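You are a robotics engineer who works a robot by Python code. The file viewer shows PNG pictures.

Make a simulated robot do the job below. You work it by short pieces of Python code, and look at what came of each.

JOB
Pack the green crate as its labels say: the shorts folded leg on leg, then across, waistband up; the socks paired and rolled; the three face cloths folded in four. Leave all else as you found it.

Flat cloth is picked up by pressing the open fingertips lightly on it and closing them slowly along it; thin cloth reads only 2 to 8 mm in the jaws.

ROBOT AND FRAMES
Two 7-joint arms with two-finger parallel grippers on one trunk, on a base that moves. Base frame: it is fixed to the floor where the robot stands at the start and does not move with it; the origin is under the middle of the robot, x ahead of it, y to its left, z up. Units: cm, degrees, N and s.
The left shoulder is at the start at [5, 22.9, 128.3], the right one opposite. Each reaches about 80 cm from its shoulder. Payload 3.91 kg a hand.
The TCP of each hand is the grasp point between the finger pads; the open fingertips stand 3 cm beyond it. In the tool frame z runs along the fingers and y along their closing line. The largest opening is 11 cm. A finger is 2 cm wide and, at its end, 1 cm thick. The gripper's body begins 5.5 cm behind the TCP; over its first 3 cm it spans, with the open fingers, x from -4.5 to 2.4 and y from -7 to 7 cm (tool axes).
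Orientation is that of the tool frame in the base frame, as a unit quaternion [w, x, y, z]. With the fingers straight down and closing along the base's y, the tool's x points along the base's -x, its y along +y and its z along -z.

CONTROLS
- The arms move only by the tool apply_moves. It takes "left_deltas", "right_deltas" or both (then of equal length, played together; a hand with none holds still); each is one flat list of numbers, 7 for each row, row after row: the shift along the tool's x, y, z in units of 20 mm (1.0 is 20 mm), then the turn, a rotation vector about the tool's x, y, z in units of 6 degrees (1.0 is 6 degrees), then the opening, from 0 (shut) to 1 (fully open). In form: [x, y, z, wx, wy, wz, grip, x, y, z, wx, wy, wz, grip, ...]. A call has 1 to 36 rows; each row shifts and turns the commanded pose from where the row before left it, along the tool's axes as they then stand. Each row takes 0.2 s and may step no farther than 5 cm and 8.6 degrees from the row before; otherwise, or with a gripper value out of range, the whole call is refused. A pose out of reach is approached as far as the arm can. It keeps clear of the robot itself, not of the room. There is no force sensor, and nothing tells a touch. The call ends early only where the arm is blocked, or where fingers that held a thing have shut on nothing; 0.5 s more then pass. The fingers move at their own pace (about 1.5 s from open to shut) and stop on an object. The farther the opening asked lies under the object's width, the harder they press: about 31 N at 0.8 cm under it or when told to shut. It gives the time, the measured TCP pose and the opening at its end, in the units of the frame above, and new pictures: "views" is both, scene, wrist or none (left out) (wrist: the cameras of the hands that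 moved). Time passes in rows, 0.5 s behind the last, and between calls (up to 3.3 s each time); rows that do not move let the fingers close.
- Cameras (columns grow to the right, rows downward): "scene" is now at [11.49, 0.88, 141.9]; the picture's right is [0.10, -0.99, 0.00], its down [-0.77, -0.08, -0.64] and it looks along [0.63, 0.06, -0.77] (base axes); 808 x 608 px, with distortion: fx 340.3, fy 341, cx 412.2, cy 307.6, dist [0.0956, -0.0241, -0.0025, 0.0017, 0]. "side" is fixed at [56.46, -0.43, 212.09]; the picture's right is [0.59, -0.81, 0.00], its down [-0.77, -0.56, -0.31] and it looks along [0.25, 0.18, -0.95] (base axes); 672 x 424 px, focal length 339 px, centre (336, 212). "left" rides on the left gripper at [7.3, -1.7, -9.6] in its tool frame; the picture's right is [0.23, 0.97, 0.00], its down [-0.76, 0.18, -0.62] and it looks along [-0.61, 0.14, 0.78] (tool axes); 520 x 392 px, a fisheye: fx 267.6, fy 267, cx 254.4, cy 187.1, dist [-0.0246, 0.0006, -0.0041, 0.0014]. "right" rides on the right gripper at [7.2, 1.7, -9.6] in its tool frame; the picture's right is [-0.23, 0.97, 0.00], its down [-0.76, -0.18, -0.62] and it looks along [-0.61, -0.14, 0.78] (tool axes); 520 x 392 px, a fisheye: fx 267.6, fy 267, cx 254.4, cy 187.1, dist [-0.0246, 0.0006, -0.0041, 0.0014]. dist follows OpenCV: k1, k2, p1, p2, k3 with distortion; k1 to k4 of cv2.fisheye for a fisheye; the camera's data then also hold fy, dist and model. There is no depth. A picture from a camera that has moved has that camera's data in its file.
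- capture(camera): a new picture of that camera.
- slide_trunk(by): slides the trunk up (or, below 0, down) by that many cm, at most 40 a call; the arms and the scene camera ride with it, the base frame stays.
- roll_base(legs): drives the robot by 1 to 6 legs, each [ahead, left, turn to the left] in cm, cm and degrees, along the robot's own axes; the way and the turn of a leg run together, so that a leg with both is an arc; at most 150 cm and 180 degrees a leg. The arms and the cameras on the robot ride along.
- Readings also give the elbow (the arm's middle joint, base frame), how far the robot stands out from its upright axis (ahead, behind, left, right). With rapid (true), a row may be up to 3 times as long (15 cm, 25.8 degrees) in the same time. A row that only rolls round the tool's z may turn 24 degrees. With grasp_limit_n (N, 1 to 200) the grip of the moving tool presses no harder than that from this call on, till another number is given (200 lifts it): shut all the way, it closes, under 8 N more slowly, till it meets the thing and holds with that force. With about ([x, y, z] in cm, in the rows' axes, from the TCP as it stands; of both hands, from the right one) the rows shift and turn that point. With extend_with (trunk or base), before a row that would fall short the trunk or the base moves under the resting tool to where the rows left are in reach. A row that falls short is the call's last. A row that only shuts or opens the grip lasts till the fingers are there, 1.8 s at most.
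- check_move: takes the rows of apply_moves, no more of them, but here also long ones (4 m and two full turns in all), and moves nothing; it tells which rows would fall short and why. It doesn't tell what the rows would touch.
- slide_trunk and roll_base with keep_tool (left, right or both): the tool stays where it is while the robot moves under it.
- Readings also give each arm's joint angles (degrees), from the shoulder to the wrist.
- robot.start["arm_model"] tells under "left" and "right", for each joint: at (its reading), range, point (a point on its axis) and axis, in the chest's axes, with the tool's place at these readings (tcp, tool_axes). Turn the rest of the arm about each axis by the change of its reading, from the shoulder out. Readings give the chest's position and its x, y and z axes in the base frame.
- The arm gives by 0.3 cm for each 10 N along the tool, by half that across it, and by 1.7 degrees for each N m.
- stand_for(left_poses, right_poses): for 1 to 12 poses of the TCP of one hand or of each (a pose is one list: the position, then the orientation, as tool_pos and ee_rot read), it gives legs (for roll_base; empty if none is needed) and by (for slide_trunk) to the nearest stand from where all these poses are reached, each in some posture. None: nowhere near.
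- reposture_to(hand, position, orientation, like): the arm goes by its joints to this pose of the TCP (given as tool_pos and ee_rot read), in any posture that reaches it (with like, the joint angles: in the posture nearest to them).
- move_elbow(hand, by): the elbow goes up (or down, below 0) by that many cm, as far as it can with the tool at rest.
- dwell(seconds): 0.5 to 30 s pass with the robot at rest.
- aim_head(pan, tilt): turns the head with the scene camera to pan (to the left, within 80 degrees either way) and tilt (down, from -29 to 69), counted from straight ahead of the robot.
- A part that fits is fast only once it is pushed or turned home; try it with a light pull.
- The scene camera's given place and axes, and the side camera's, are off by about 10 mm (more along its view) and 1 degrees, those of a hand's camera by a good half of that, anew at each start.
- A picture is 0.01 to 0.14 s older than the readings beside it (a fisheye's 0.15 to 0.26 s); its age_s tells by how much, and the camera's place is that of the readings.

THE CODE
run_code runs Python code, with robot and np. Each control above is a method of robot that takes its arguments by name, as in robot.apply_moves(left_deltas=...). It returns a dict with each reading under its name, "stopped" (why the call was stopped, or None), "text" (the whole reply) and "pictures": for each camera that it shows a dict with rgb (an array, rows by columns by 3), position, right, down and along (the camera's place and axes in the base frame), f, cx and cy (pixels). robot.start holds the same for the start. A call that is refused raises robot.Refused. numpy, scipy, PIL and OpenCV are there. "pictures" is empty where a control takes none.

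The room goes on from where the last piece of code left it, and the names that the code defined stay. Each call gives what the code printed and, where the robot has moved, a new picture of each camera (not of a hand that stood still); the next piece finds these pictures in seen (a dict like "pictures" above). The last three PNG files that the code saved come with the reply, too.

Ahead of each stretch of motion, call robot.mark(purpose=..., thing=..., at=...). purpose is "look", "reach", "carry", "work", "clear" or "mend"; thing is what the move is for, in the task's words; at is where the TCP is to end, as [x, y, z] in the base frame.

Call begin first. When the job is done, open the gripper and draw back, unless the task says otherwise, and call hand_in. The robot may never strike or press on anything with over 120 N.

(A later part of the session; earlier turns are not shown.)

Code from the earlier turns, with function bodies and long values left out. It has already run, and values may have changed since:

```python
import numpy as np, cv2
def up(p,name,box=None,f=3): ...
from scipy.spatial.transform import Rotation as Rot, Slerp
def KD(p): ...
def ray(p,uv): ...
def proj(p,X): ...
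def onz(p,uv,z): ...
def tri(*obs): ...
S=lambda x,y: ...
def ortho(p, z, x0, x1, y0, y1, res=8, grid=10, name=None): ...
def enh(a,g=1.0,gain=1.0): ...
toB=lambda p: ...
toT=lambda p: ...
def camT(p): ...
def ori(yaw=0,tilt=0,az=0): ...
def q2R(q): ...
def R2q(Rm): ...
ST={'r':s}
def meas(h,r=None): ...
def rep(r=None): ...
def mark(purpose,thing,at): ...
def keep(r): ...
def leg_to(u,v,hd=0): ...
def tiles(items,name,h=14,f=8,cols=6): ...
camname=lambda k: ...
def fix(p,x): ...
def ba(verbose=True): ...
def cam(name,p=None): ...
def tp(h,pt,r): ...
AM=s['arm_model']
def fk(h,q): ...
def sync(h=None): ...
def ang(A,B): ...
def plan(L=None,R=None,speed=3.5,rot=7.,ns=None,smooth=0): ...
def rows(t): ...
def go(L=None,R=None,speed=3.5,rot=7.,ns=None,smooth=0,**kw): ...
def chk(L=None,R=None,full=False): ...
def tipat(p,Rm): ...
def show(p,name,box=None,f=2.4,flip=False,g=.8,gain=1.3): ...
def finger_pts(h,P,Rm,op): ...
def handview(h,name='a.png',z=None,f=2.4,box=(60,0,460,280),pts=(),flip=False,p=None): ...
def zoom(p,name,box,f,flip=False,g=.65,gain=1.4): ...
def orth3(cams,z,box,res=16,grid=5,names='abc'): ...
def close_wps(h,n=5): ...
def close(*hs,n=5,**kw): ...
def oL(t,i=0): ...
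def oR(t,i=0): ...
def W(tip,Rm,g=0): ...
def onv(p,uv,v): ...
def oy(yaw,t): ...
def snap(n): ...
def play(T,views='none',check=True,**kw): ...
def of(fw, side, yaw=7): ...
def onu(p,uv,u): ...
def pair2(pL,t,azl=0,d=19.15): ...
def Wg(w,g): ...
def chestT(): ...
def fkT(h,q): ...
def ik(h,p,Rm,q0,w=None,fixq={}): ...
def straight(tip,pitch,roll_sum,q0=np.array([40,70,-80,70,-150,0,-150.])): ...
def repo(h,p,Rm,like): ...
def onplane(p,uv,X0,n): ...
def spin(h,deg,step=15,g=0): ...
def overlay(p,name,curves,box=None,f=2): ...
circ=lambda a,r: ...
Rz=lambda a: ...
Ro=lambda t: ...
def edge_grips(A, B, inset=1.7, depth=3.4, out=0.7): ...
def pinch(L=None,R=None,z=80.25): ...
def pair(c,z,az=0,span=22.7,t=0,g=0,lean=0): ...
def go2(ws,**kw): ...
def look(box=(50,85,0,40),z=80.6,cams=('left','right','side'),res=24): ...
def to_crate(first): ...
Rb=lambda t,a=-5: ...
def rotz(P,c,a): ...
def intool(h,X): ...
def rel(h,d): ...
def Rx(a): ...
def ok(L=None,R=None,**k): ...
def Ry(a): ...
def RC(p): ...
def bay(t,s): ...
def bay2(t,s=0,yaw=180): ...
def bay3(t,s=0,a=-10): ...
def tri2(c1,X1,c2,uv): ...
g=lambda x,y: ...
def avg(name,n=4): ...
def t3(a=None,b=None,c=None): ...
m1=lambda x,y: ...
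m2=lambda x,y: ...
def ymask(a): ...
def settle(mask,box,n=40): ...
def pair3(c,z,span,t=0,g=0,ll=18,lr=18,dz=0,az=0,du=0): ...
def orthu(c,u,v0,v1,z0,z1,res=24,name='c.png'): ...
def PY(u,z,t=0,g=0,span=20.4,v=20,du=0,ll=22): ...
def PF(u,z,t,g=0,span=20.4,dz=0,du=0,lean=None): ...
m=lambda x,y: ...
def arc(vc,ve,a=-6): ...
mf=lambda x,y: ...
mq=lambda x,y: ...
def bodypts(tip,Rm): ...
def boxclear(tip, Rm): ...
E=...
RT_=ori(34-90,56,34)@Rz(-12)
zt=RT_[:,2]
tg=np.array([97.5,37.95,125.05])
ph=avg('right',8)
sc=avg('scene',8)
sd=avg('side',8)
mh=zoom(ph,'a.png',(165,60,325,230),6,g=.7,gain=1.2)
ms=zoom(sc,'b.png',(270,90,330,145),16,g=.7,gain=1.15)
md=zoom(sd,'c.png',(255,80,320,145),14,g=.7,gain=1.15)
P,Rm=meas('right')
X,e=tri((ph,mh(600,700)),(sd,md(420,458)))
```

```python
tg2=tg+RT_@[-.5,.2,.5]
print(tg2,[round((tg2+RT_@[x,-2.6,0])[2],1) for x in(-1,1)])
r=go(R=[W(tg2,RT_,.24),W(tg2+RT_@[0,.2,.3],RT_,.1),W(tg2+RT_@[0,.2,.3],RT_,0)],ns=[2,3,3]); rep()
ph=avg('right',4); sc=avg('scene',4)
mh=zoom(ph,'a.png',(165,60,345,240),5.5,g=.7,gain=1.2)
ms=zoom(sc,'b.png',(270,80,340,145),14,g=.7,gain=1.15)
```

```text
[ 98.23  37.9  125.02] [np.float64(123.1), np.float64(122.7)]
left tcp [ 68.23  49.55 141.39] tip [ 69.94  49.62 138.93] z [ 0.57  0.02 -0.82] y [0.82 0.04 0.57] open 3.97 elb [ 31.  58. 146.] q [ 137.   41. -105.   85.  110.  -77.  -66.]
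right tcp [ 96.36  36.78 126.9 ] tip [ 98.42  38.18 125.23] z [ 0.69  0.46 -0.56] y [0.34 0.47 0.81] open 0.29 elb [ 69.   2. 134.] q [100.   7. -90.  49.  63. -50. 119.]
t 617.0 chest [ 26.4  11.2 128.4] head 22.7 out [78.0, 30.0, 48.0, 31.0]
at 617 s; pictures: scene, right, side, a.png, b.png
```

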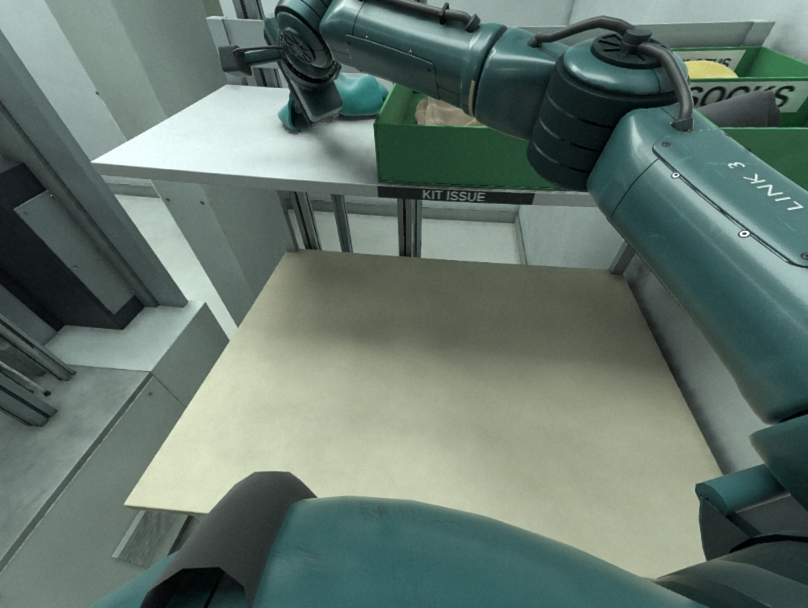

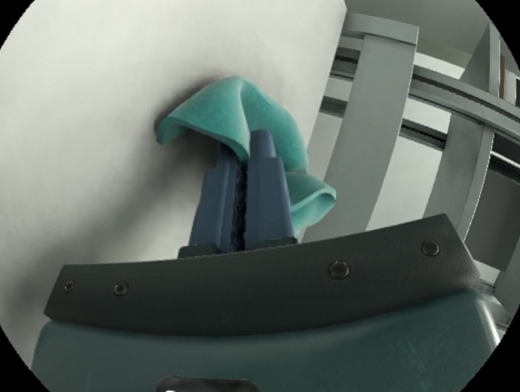

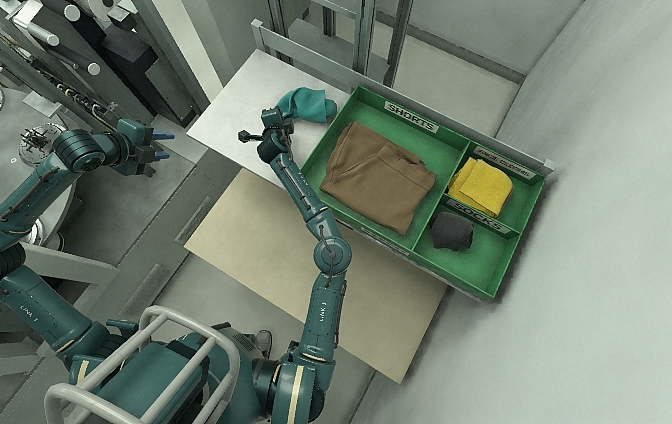

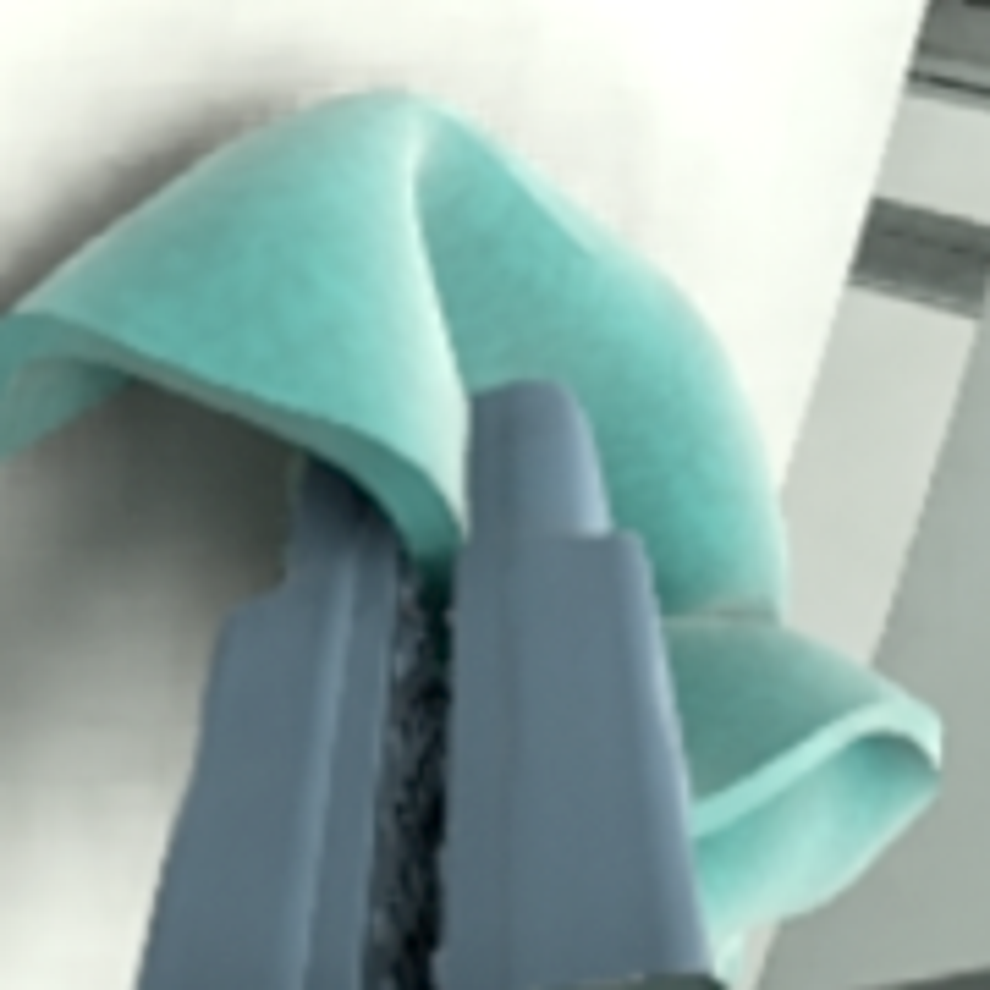

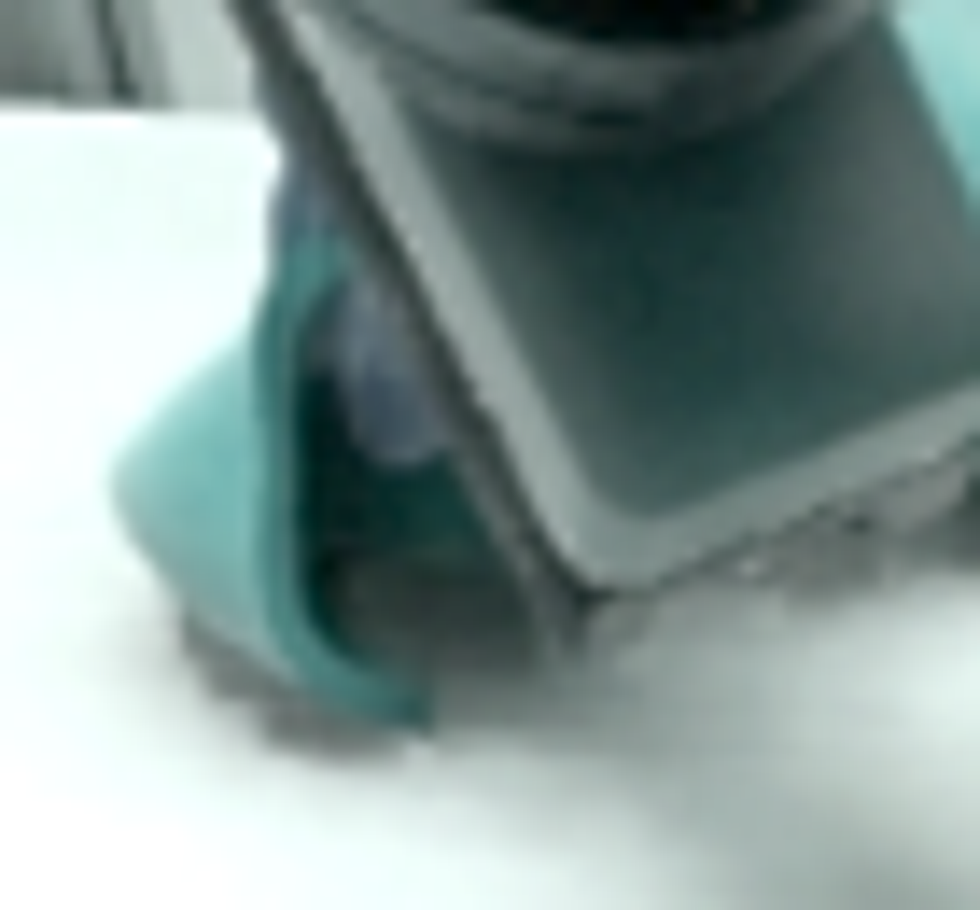

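```python
wr=[W([96.5,38.2,133],ori(-52,52,33),0),W([87,37,142.5],ori(-28,44,28),0),W([74,33,144],ori(12,34,30),0),W([64,28,138],ori(52,24,45),0),W([64,22,123],ori(100,14,95),0)]
print(ok(R=wr,smooth=1))
q=np.array(ST['r']['right_joint angles'])
for w in wr:
    s=ik('right',w[0],w[1],q); q=s[0]; print(s)
print(AM['right']['range'], AM['left']['range'])
```

```text
(True, 'every row is in reach')
(array([107.,   1., -85.,  39.,  71., -61., 117.]), np.float64(0.0), np.float64(0.0), array([ 67.,   4., 138.]))
(array([121.,  -3., -83.,  39.,  78., -82.,  93.]), np.float64(0.0), np.float64(0.0), array([ 63.,   5., 144.]))
(array([127.,   5., -78.,  63.,  90., -99.,  71.]), np.float64(0.0), np.float64(0.0), array([ 63.,   1., 147.]))
(array([ 122.,   15.,  -71.,   91.,  102., -103.,   52.]), np.float64(0.0), np.float64(0.0), array([ 66.,  -4., 145.]))
(array([ 99.,  31., -70., 110., 104., -96.,   5.]), np.float64(0.0), np.float64(0.0), array([ 70., -11., 134.]))
[[-66.0, 170.0], [-23.0, 147.0], [-147.0, 147.0], [2.0, 144.0], [-164.0, 164.0], [-115.0, 115.0], [-172.0, 172.0]] [[-66.0, 170.0], [-23.0, 147.0], [-147.0, 147.0], [2.0, 144.0], [-164.0, 164.0], [-115.0, 115.0], [-172.0, 172.0]]
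at 617 s; pictures: scene, side
```

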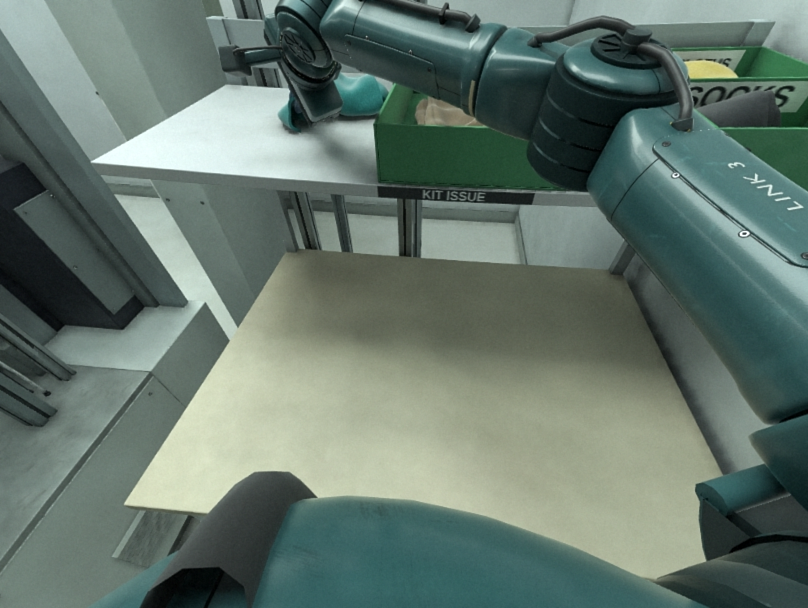

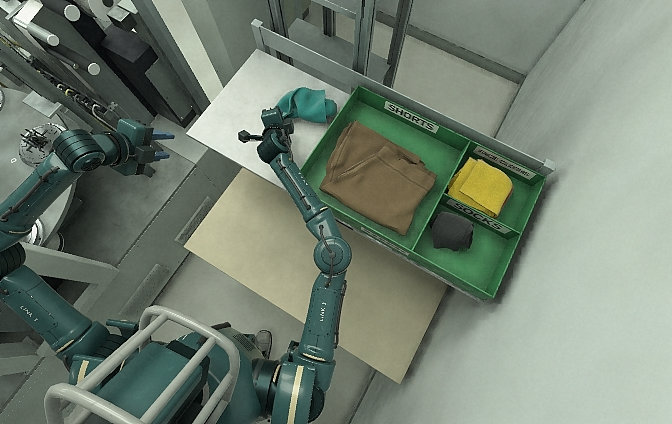

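```python
mark('carry','teal face cloth',wr[-1][0])
r=go(R=wr,smooth=2,speed=[2.2,3,3,3,3]); rep()
sc=snap('scene'); show(sc,'a.png',None,1.4)
```

```text
left tcp [ 68.22  49.57 141.38] tip [ 69.93  49.64 138.92] z [ 0.57  0.02 -0.82] y [0.82 0.04 0.57] open 3.97 elb [ 31.  58. 146.] q [ 137.   41. -105.   85.  110.  -77.  -66.]
right tcp [ 63.98  21.3  125.94] tip [ 63.92  22.01 123.03] z [-0.02  0.24 -0.97] y [-0.98 -0.17 -0.02] open 0.29 elb [ 70. -11. 134.] q [100.  31. -71. 110. 105. -96.   5.]
t 623.3 chest [ 26.4  11.3 128.4] head 22.7 out [58.0, 30.0, 48.0, 44.0]
at 623 s; pictures: scene, right, side, a.png
```

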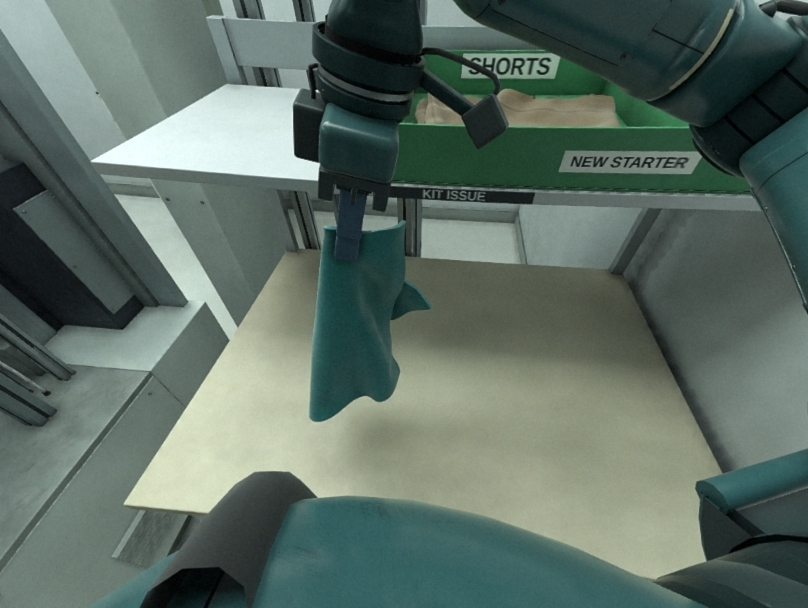

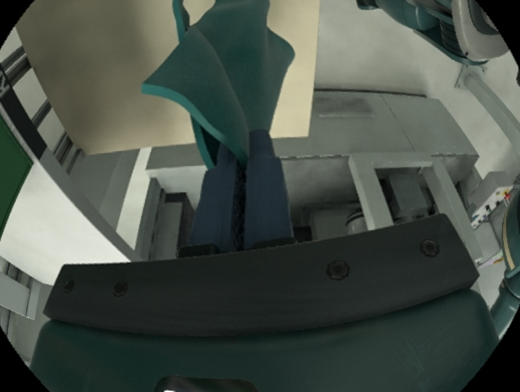

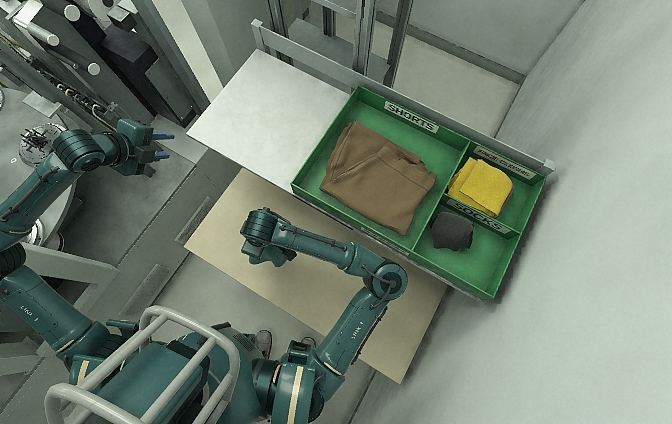

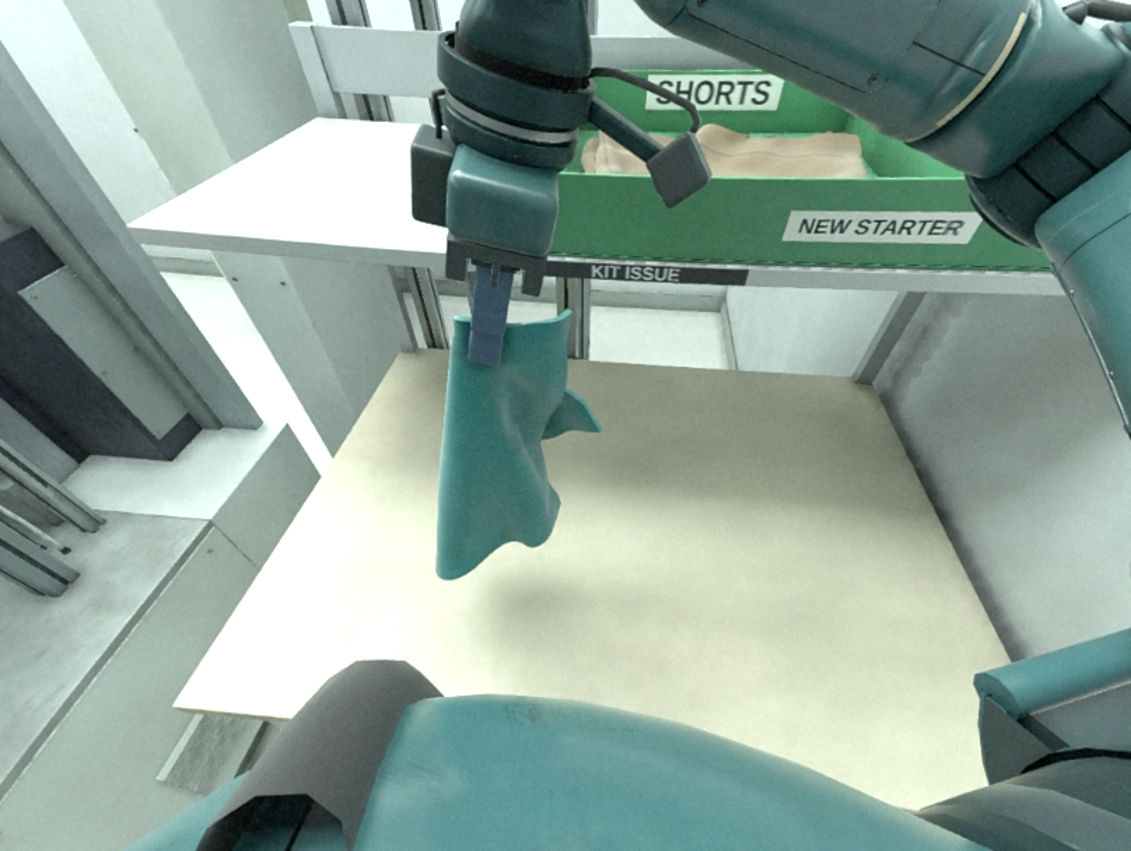

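```python
leg=leg_to(13.2,23.1,0); print(leg)
mark('carry','teal face cloth',[52,18.5,126])
r=keep(robot.roll_base(legs=[leg])); sync(); rep()
def tmask(a):
    a=a.astype(float); return (a[...,1]>1.5*a[...,0])&(a[...,2]>1.5*a[...,0])
settle(tmask,(280,280,470,450))
sc=avg('scene',4); sd=avg('side',4); ph=avg('right',4); pl=avg('left',4)
ms=zoom(sc,'a.png',(270,190,470,450),4,g=.65,gain=1.4)
mh=zoom(ph,'b.png',(100,0,380,220),4,g=.6,gain=1.5)
show(pl,'c.png',None,2)
```

```text
[-10.678630275385459, 14.29077001461712, -22.7]
left tcp [ 66.47  42.95 141.38] tip [ 68.08  42.36 138.92] z [ 0.54 -0.19 -0.82] y [ 0.77 -0.28  0.57] open 3.97 elb [ 35.  65. 146.] q [ 137.   41. -105.   85.  110.  -77.  -66.]
right tcp [ 51.92  18.37 126.  ] tip [ 52.14  19.05 123.09] z [ 0.07  0.23 -0.97] y [-0.98  0.21 -0.02] open 0.29 elb [ 46. -14. 134.] q [100.  31. -71. 110. 105. -96.   5.]
t 625.7 chest [ 13.3  23.2 128.4] head 0.4 out [58.0, 30.0, 48.0, 43.0]
settled after 39
at 630 s; pictures: scene, right, left, side, a.png, b.png, c.png
```

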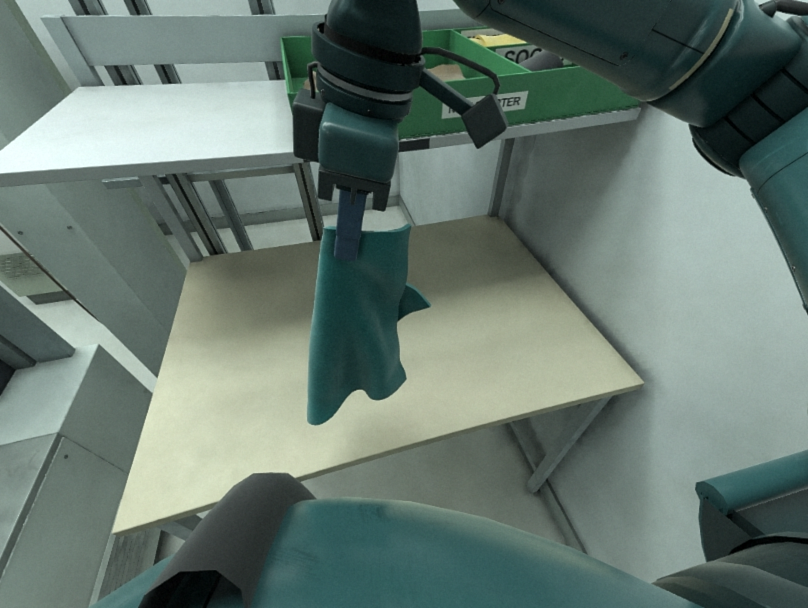

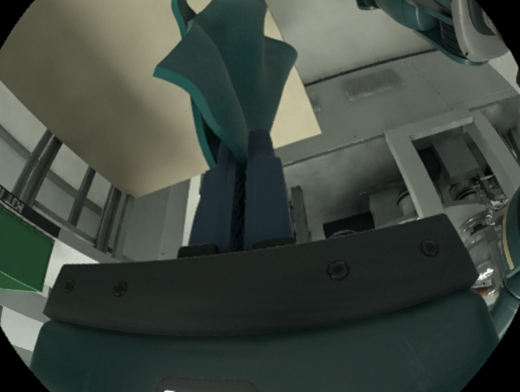

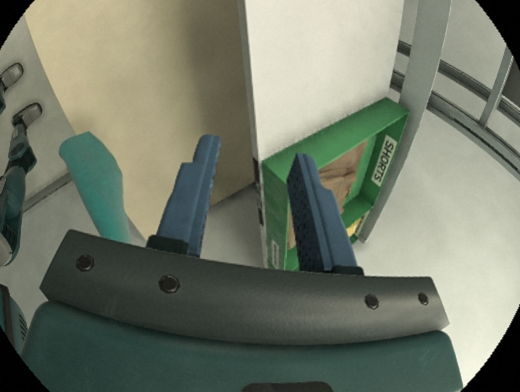

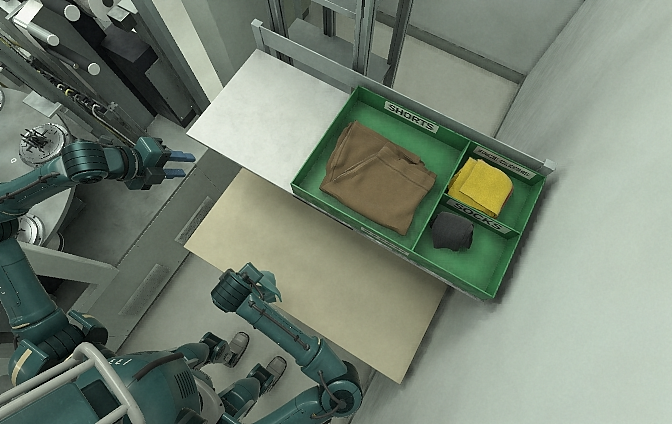

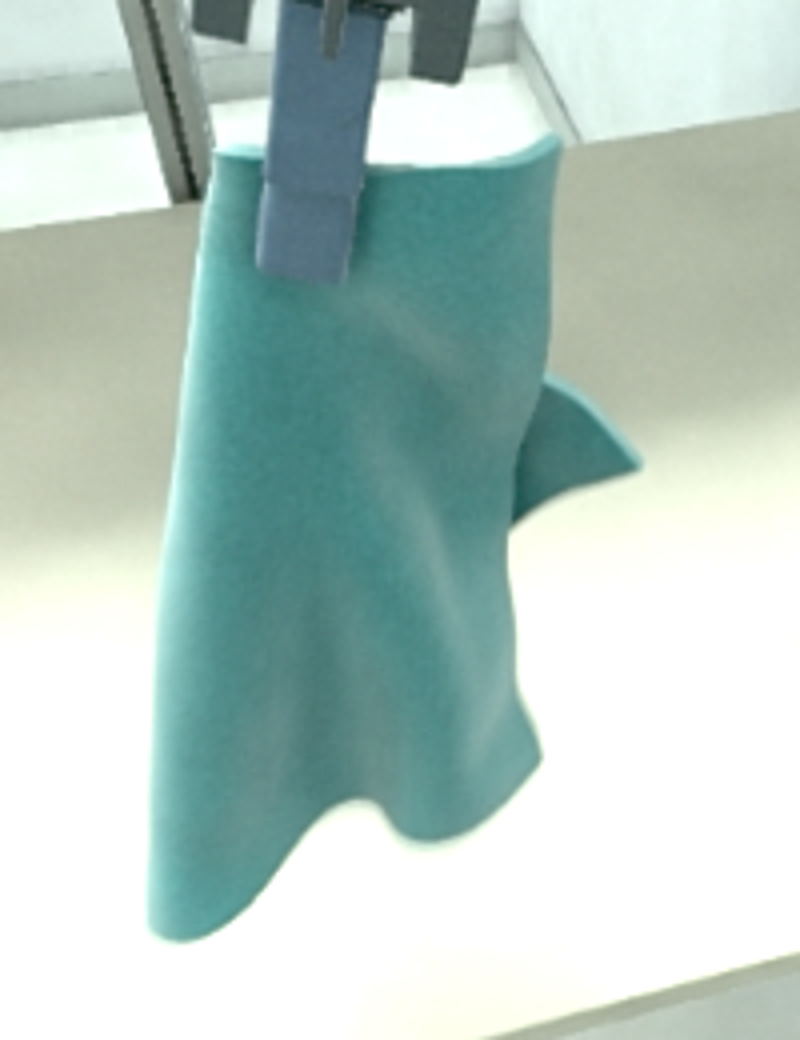

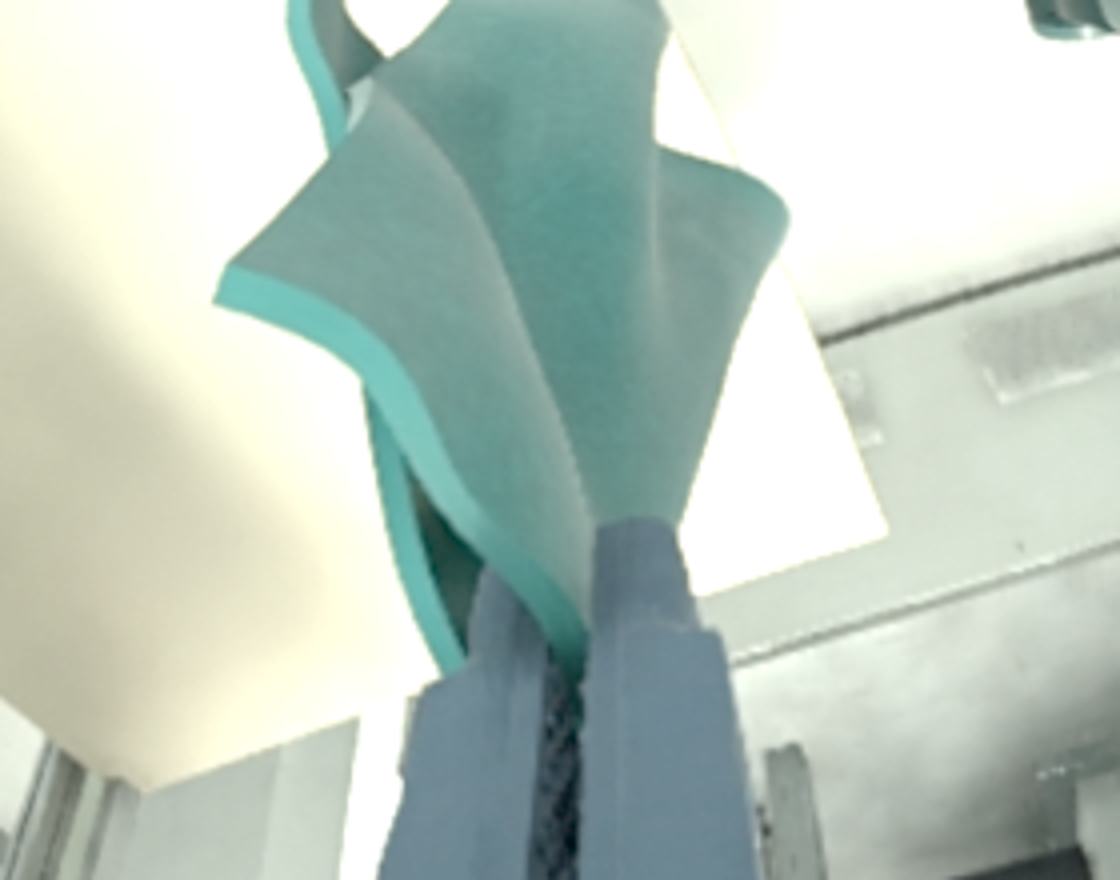

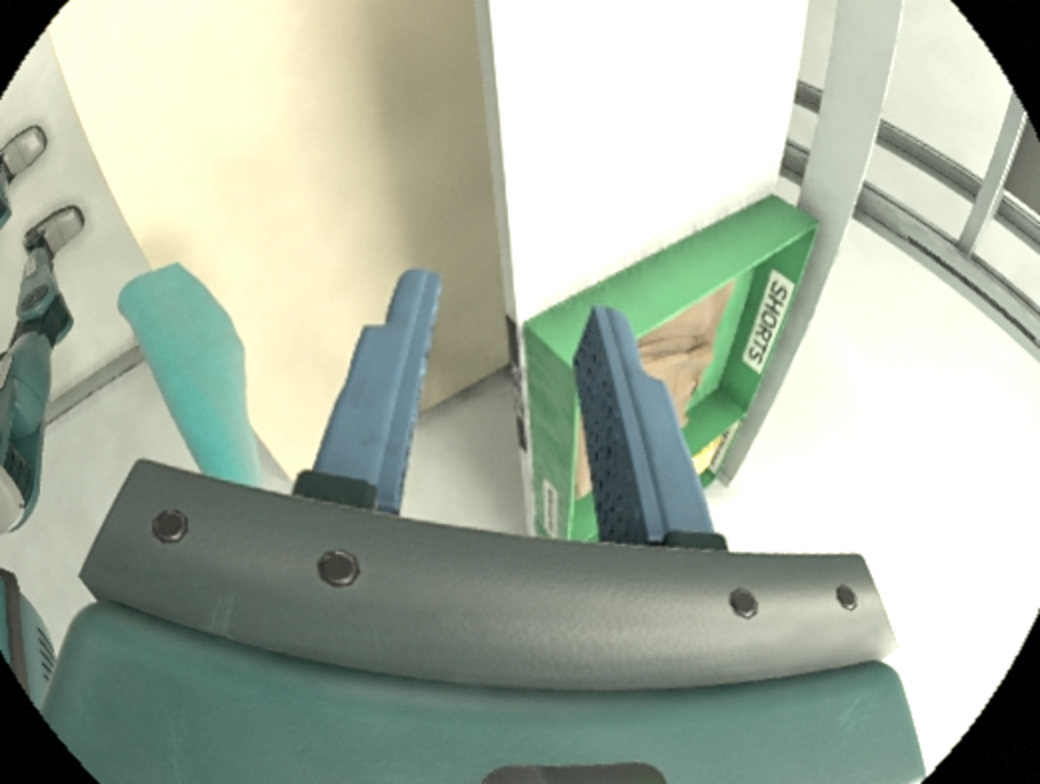

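```python
sd=avg('side',6); sc=avg('scene',4)
md=zoom(sd,'a.png',(225,250,305,320),12,g=.65,gain=1.4)
X,e=tri((sc,ms(558,138)),(ph,mh(222,282))); print('T1',X,e,intool('right',X))
for z in(108,110,112,114,116):
    X=onz(sc,ms(642,466),z); print(X.round(1),proj(sd,X).round(1),proj(ph,X).round(0),proj(pl,X).round(0),intool('right',X))
```

```text
T1 [ 52.81  12.52 124.41] [array([-0.2, -0.2]), array([ 0.1, -0.8])] [ 5.77 -2.05 -2.72]
[ 56.4   8.6 108. ] [[293.2 294.1]] [[151. -22.]] [[140. 217.]] [12.73 -6.02 12.57]
[ 54.6   9.2 110. ] [[287.1 297.9]] [[166. -25.]] [[134. 226.]] [12.   -4.14 10.64]
[ 52.8   9.8 112. ] [[280.7 302. ]] [[184. -28.]] [[128. 235.]] [11.27 -2.25  8.71]
[ 50.9  10.5 114. ] [[274.1 306.2]] [[207. -31.]] [[122. 245.]] [10.55 -0.37  6.79]
[ 49.1  11.1 116. ] [[267.  310.6]] [[236. -33.]] [[116. 255.]] [9.82 1.52 4.86]
at 630 s; pictures: a.png
```

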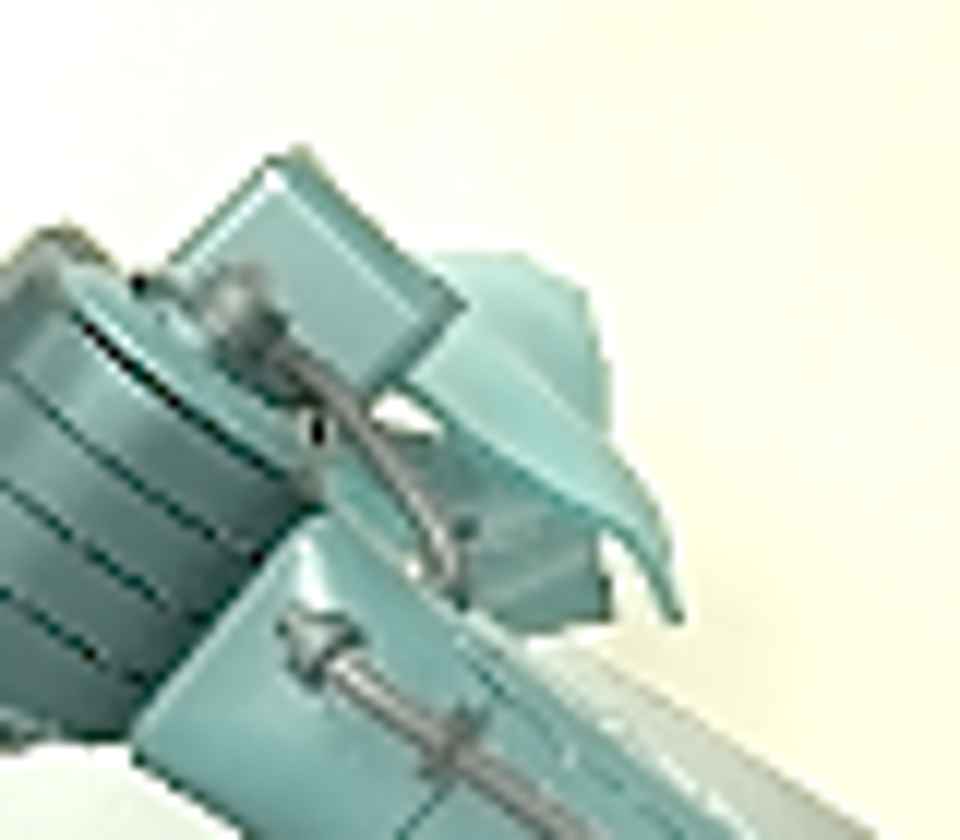

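```python
X3,e=tri((sc,ms(642,466)),(sd,md(678,622))); print('T3',X3,e,intool('right',X3))
Xa,e=tri((sc,ms(545,378)),(ph,mh(305,5))); print('edge',Xa,e,proj(sd,Xa),intool('right',Xa))
Xb,e=tri((sc,ms(575,392)),(sd,md(648,545))); print('edge',Xb,e,intool('right',Xb))
P,Rm=meas('right'); tipR=P+3*Rm[:,2]; Rh0=Rm.copy()
qr=np.array(ST['r']['right_joint angles']); ql=np.array(ST['r']['left_joint angles'])
for pos in((50,17,121),(48,19,120)):
  for rot in(135,150,165):
    ws=[W(tipR+(np.array(pos)-tipR)*k,Rz(rot*k)@Rh0,0) for k in(1/3,2/3,1)]
    q=qr
    for w in ws: s=ik('right',w[0],w[1],q); q=s[0]
    c=np.array(pos)+Rz(rot)@(X3-tipR); al=-95+rot
    RL=Rz(al-90)@ori(-90,55,-90); w=W(c,RL,.3)
    print(pos,rot,ok(R=ws)[0],s,'\n   T3',c.round(1),ik('left',w[0],RL,ql),(c-22*RL[:,2]).round(0))
```

```text
T3 [ 52.92   9.85 111.86] [array([-0.4, -0.1]), array([0.1, 0.2])] [11.27 -2.41  8.86]
edge [ 53.88  12.02 115.11] [array([5.4, 1.3]), array([0.9, 9.2])] [[274.77 293.7 ]] [ 8.24 -2.98  6.27]
edge [ 54.24  11.37 114.18] [array([2.3, 0.5]), array([-0.5, -0.9])] [ 9.01 -3.44  7.05]
(50, 17, 121) 135 True (array([  98.,   20.,  -74.,   97.,  113., -115., -129.]), np.float64(0.0), np.float64(0.0), array([ 48.,  -8., 133.])) 
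   T3 [ 56.   24.1 109.8] (array([ 86.,  21., -95.,  67., 144., -89., -98.]), np.float64(0.0), np.float64(0.0), array([ 48.,  56., 126.])) [ 70.  36. 122.]
(50, 17, 121) 150 True (array([ 101.,   19.,  -77.,   98.,  112., -115., -143.]), np.float64(0.0), np.float64(0.0), array([ 48.,  -8., 134.])) 
   T3 [ 53.9  25.4 109.8] (array([ 88.,  35., -98.,  87., 145., -71., -88.]), np.float64(0.0), np.float64(0.0), array([ 45.,  62., 127.])) [ 64.  40. 122.]
(50, 17, 121) 165 True (array([ 103.,   18.,  -79.,   99.,  111., -115., -157.]), np.float64(0.0), np.float64(0.0), array([ 48.,  -7., 135.])) 
   T3 [ 51.6  26.1 109.8] (array([  91.,   46., -102.,  105.,  142.,  -52.,  -76.]), np.float64(0.0), np.float64(0.0), array([ 41.,  67., 128.])) [ 58.  43. 122.]
(48, 19, 120) 135 True (array([  95.,   17.,  -72.,  100.,  112., -115., -123.]), np.float64(0.0), np.float64(0.0), array([ 48.,  -7., 132.])) 
   T3 [ 54.   26.1 108.8] (array([ 86.,  27., -97.,  75., 144., -86., -99.]), np.float64(0.0), np.float64(0.0), array([ 47.,  58., 126.])) [ 68.  38. 121.]
(48, 19, 120) 150 True (array([  98.,   16.,  -75.,  100.,  111., -115., -137.]), np.float64(0.0), np.float64(0.0), array([ 48.,  -6., 133.])) 
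   T3 [ 51.9  27.4 108.8] (array([  88.,   40., -100.,   93.,  145.,  -69.,  -89.]), np.float64(0.0), np.float64(0.0), array([ 43.,  65., 127.])) [ 62.  42. 121.]
(48, 19, 120) 165 True (array([ 100.,   15.,  -77.,  101.,  111., -115., -152.]), np.float64(0.0), np.float64(0.0), array([ 48.,  -6., 134.])) 
   T3 [ 49.6  28.1 108.8] (array([  92.,   51., -105.,  110.,  141.,  -51.,  -78.]), np.float64(0.0), np.float64(0.0), array([ 39.,  69., 128.])) [ 56.  45. 121.]
at 630 s; pictures: scene, side
```

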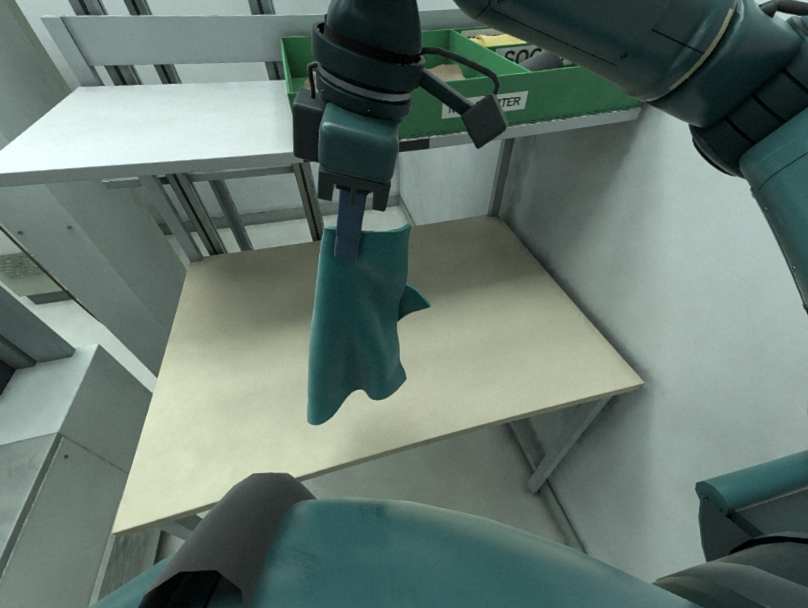

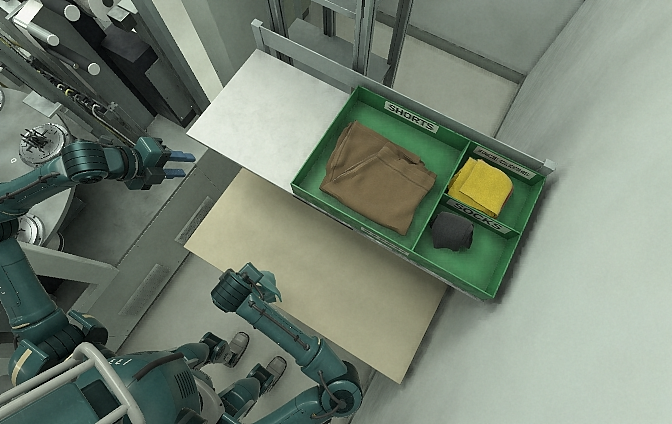

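```python
y0=78
wr=[W([51.5,19,122],ori(y0+55,10,y0+50),0),W([50.6,19,121],ori(y0+112,6,y0+105),0),W([50,19,120],ori(y0+170,3,y0+165),0)]
RLg=Rz(62-90)@ori(-90,52,-90)
c0=np.array([51,30,110.6])
Pl,Rl=meas('left')
def slerp(A,B,k): return A@Rot.from_rotvec(Rot.from_matrix(A.T@B).as_rotvec()*k).as_matrix()
pre=c0-RLg[:,2]*10.5
wl=[W([64,42,132],slerp(Rl,RLg,.35),.36),W([59,40,123],slerp(Rl,RLg,.7),.38),W(pre,RLg,.4)]
print(pre,ang(Rl,RLg),ok(L=wl,R=wr,smooth=1))
q=qr
for w in wr: s=ik('right',w[0],w[1],q); q=s[0]; print(s)
q=ql
for w in wl+[W(c0+RLg[:,2]*3,RLg,0)]: s=ik('left',w[0],w[1],q); q=s[0]; print(s,(w[0]-19*w[1][:,2]).round(0))
```

```text
[ 54.88  37.31 117.06] 64.35544405013779 (True, 'every row is in reach')
(array([  96.,   25.,  -68.,  102.,  108., -106.,  -50.]), np.float64(0.0), np.float64(0.0), array([ 47., -11., 132.]))
(array([  93.,   19.,  -67.,  101.,  105., -114., -103.]), np.float64(0.0), np.float64(0.0), array([ 48.,  -8., 131.]))
(array([  92.,   19.,  -67.,  106.,  100., -115., -158.]), np.float64(0.0), np.float64(0.0), array([ 48.,  -8., 130.]))
(array([ 128.,   48., -103.,   87.,  125.,  -80.,  -72.]), np.float64(0.0), np.float64(0.0), array([ 36.,  68., 142.])) [ 59.  51. 151.]
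(array([ 115.,   53., -103.,   92.,  138.,  -79.,  -79.]), np.float64(0.0), np.float64(0.0), array([ 37.,  70., 136.])) [ 61.  53. 140.]
(array([ 102.,   52., -103.,   92.,  149.,  -80.,  -87.]), np.float64(0.0), np.float64(0.0), array([ 38.,  70., 132.])) [ 63.  53. 131.]
(array([  94.,   45., -107.,  105.,  143.,  -57.,  -82.]), np.float64(0.0), np.float64(0.0), array([ 41.,  67., 130.])) [ 58.  43. 122.]
at 630 s; pictures: scene, side
```

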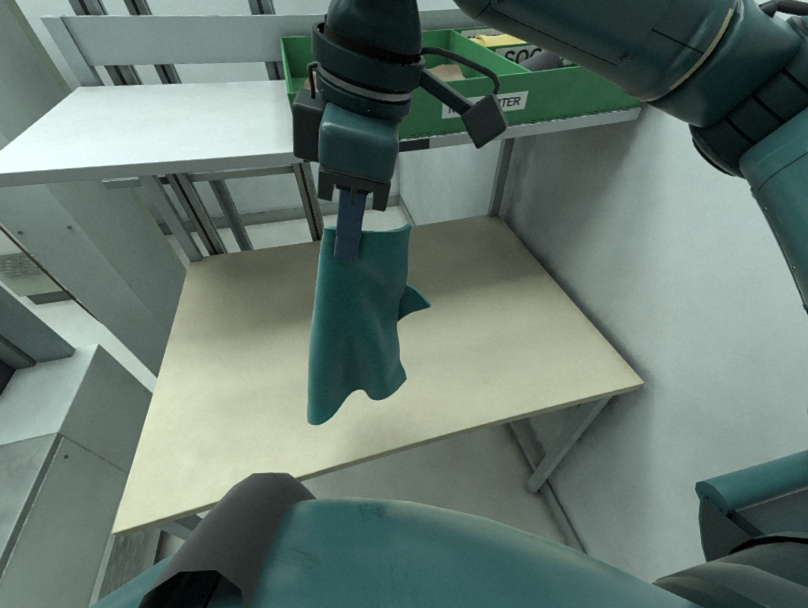

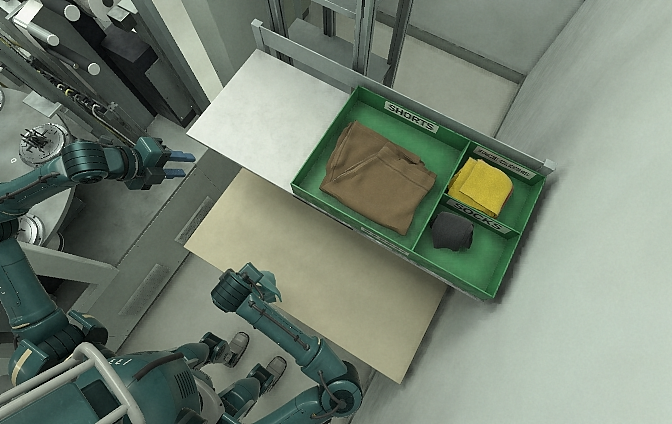

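```python
wr=[W([51.5,19,121.5],ori(y0+55,9,y0+40),0),W([50.6,19,119.7],ori(y0+112,4,y0+80),0),W([50,19,118],ori(y0+170,1,0),0)]
c0=np.array([51,30.4,109.2]); pre=c0-RLg[:,2]*10.5
wl=[W([64,42,131.5],slerp(Rl,RLg,.35),.36),W([59,40,122.5],slerp(Rl,RLg,.7),.38),W(pre,RLg,.4)]
mark('reach','teal face cloth, second corner',tipat(c0,RLg))
r=go(L=wl,R=wr,smooth=1,rot=7); rep()
settle(tmask,(200,300,400,470),25)
sc=avg('scene',3); sd=avg('side',3); ph=avg('right',3); pl=avg('left',3)
ms=zoom(sc,'a.png',(170,230,430,500),4,g=.65,gain=1.4)
ml=zoom(pl,'b.png',(100,20,400,270),4,g=.65,gain=1.4)
md=zoom(sd,'c.png',(170,210,290,330),8,g=.65,gain=1.4)
```

```text
left tcp [ 56.04  39.82 117.57] tip [ 54.92  37.73 115.73] z [-0.37 -0.7  -0.61] y [ 0.88 -0.47 -0.  ] open 4.26 elb [ 38.  70. 132.] q [ 101.   52. -104.   91.  149.  -79.  -88.]
right tcp [ 49.93  19.03 121.04] tip [ 49.98  19.03 118.04] z [ 0.02 -0.   -1.  ] y [ 0.93 -0.37  0.02] open 0.29 elb [ 47. -10. 132.] q [  97.   23.  -75.  110.  101. -104. -159.]
t 635.9 chest [ 13.3  23.2 128.3] head 0.4 out [56.0, 30.0, 53.0, 39.0]
settled after 24
at 640 s; pictures: scene, right, left, side, a.png, b.png, c.png
```

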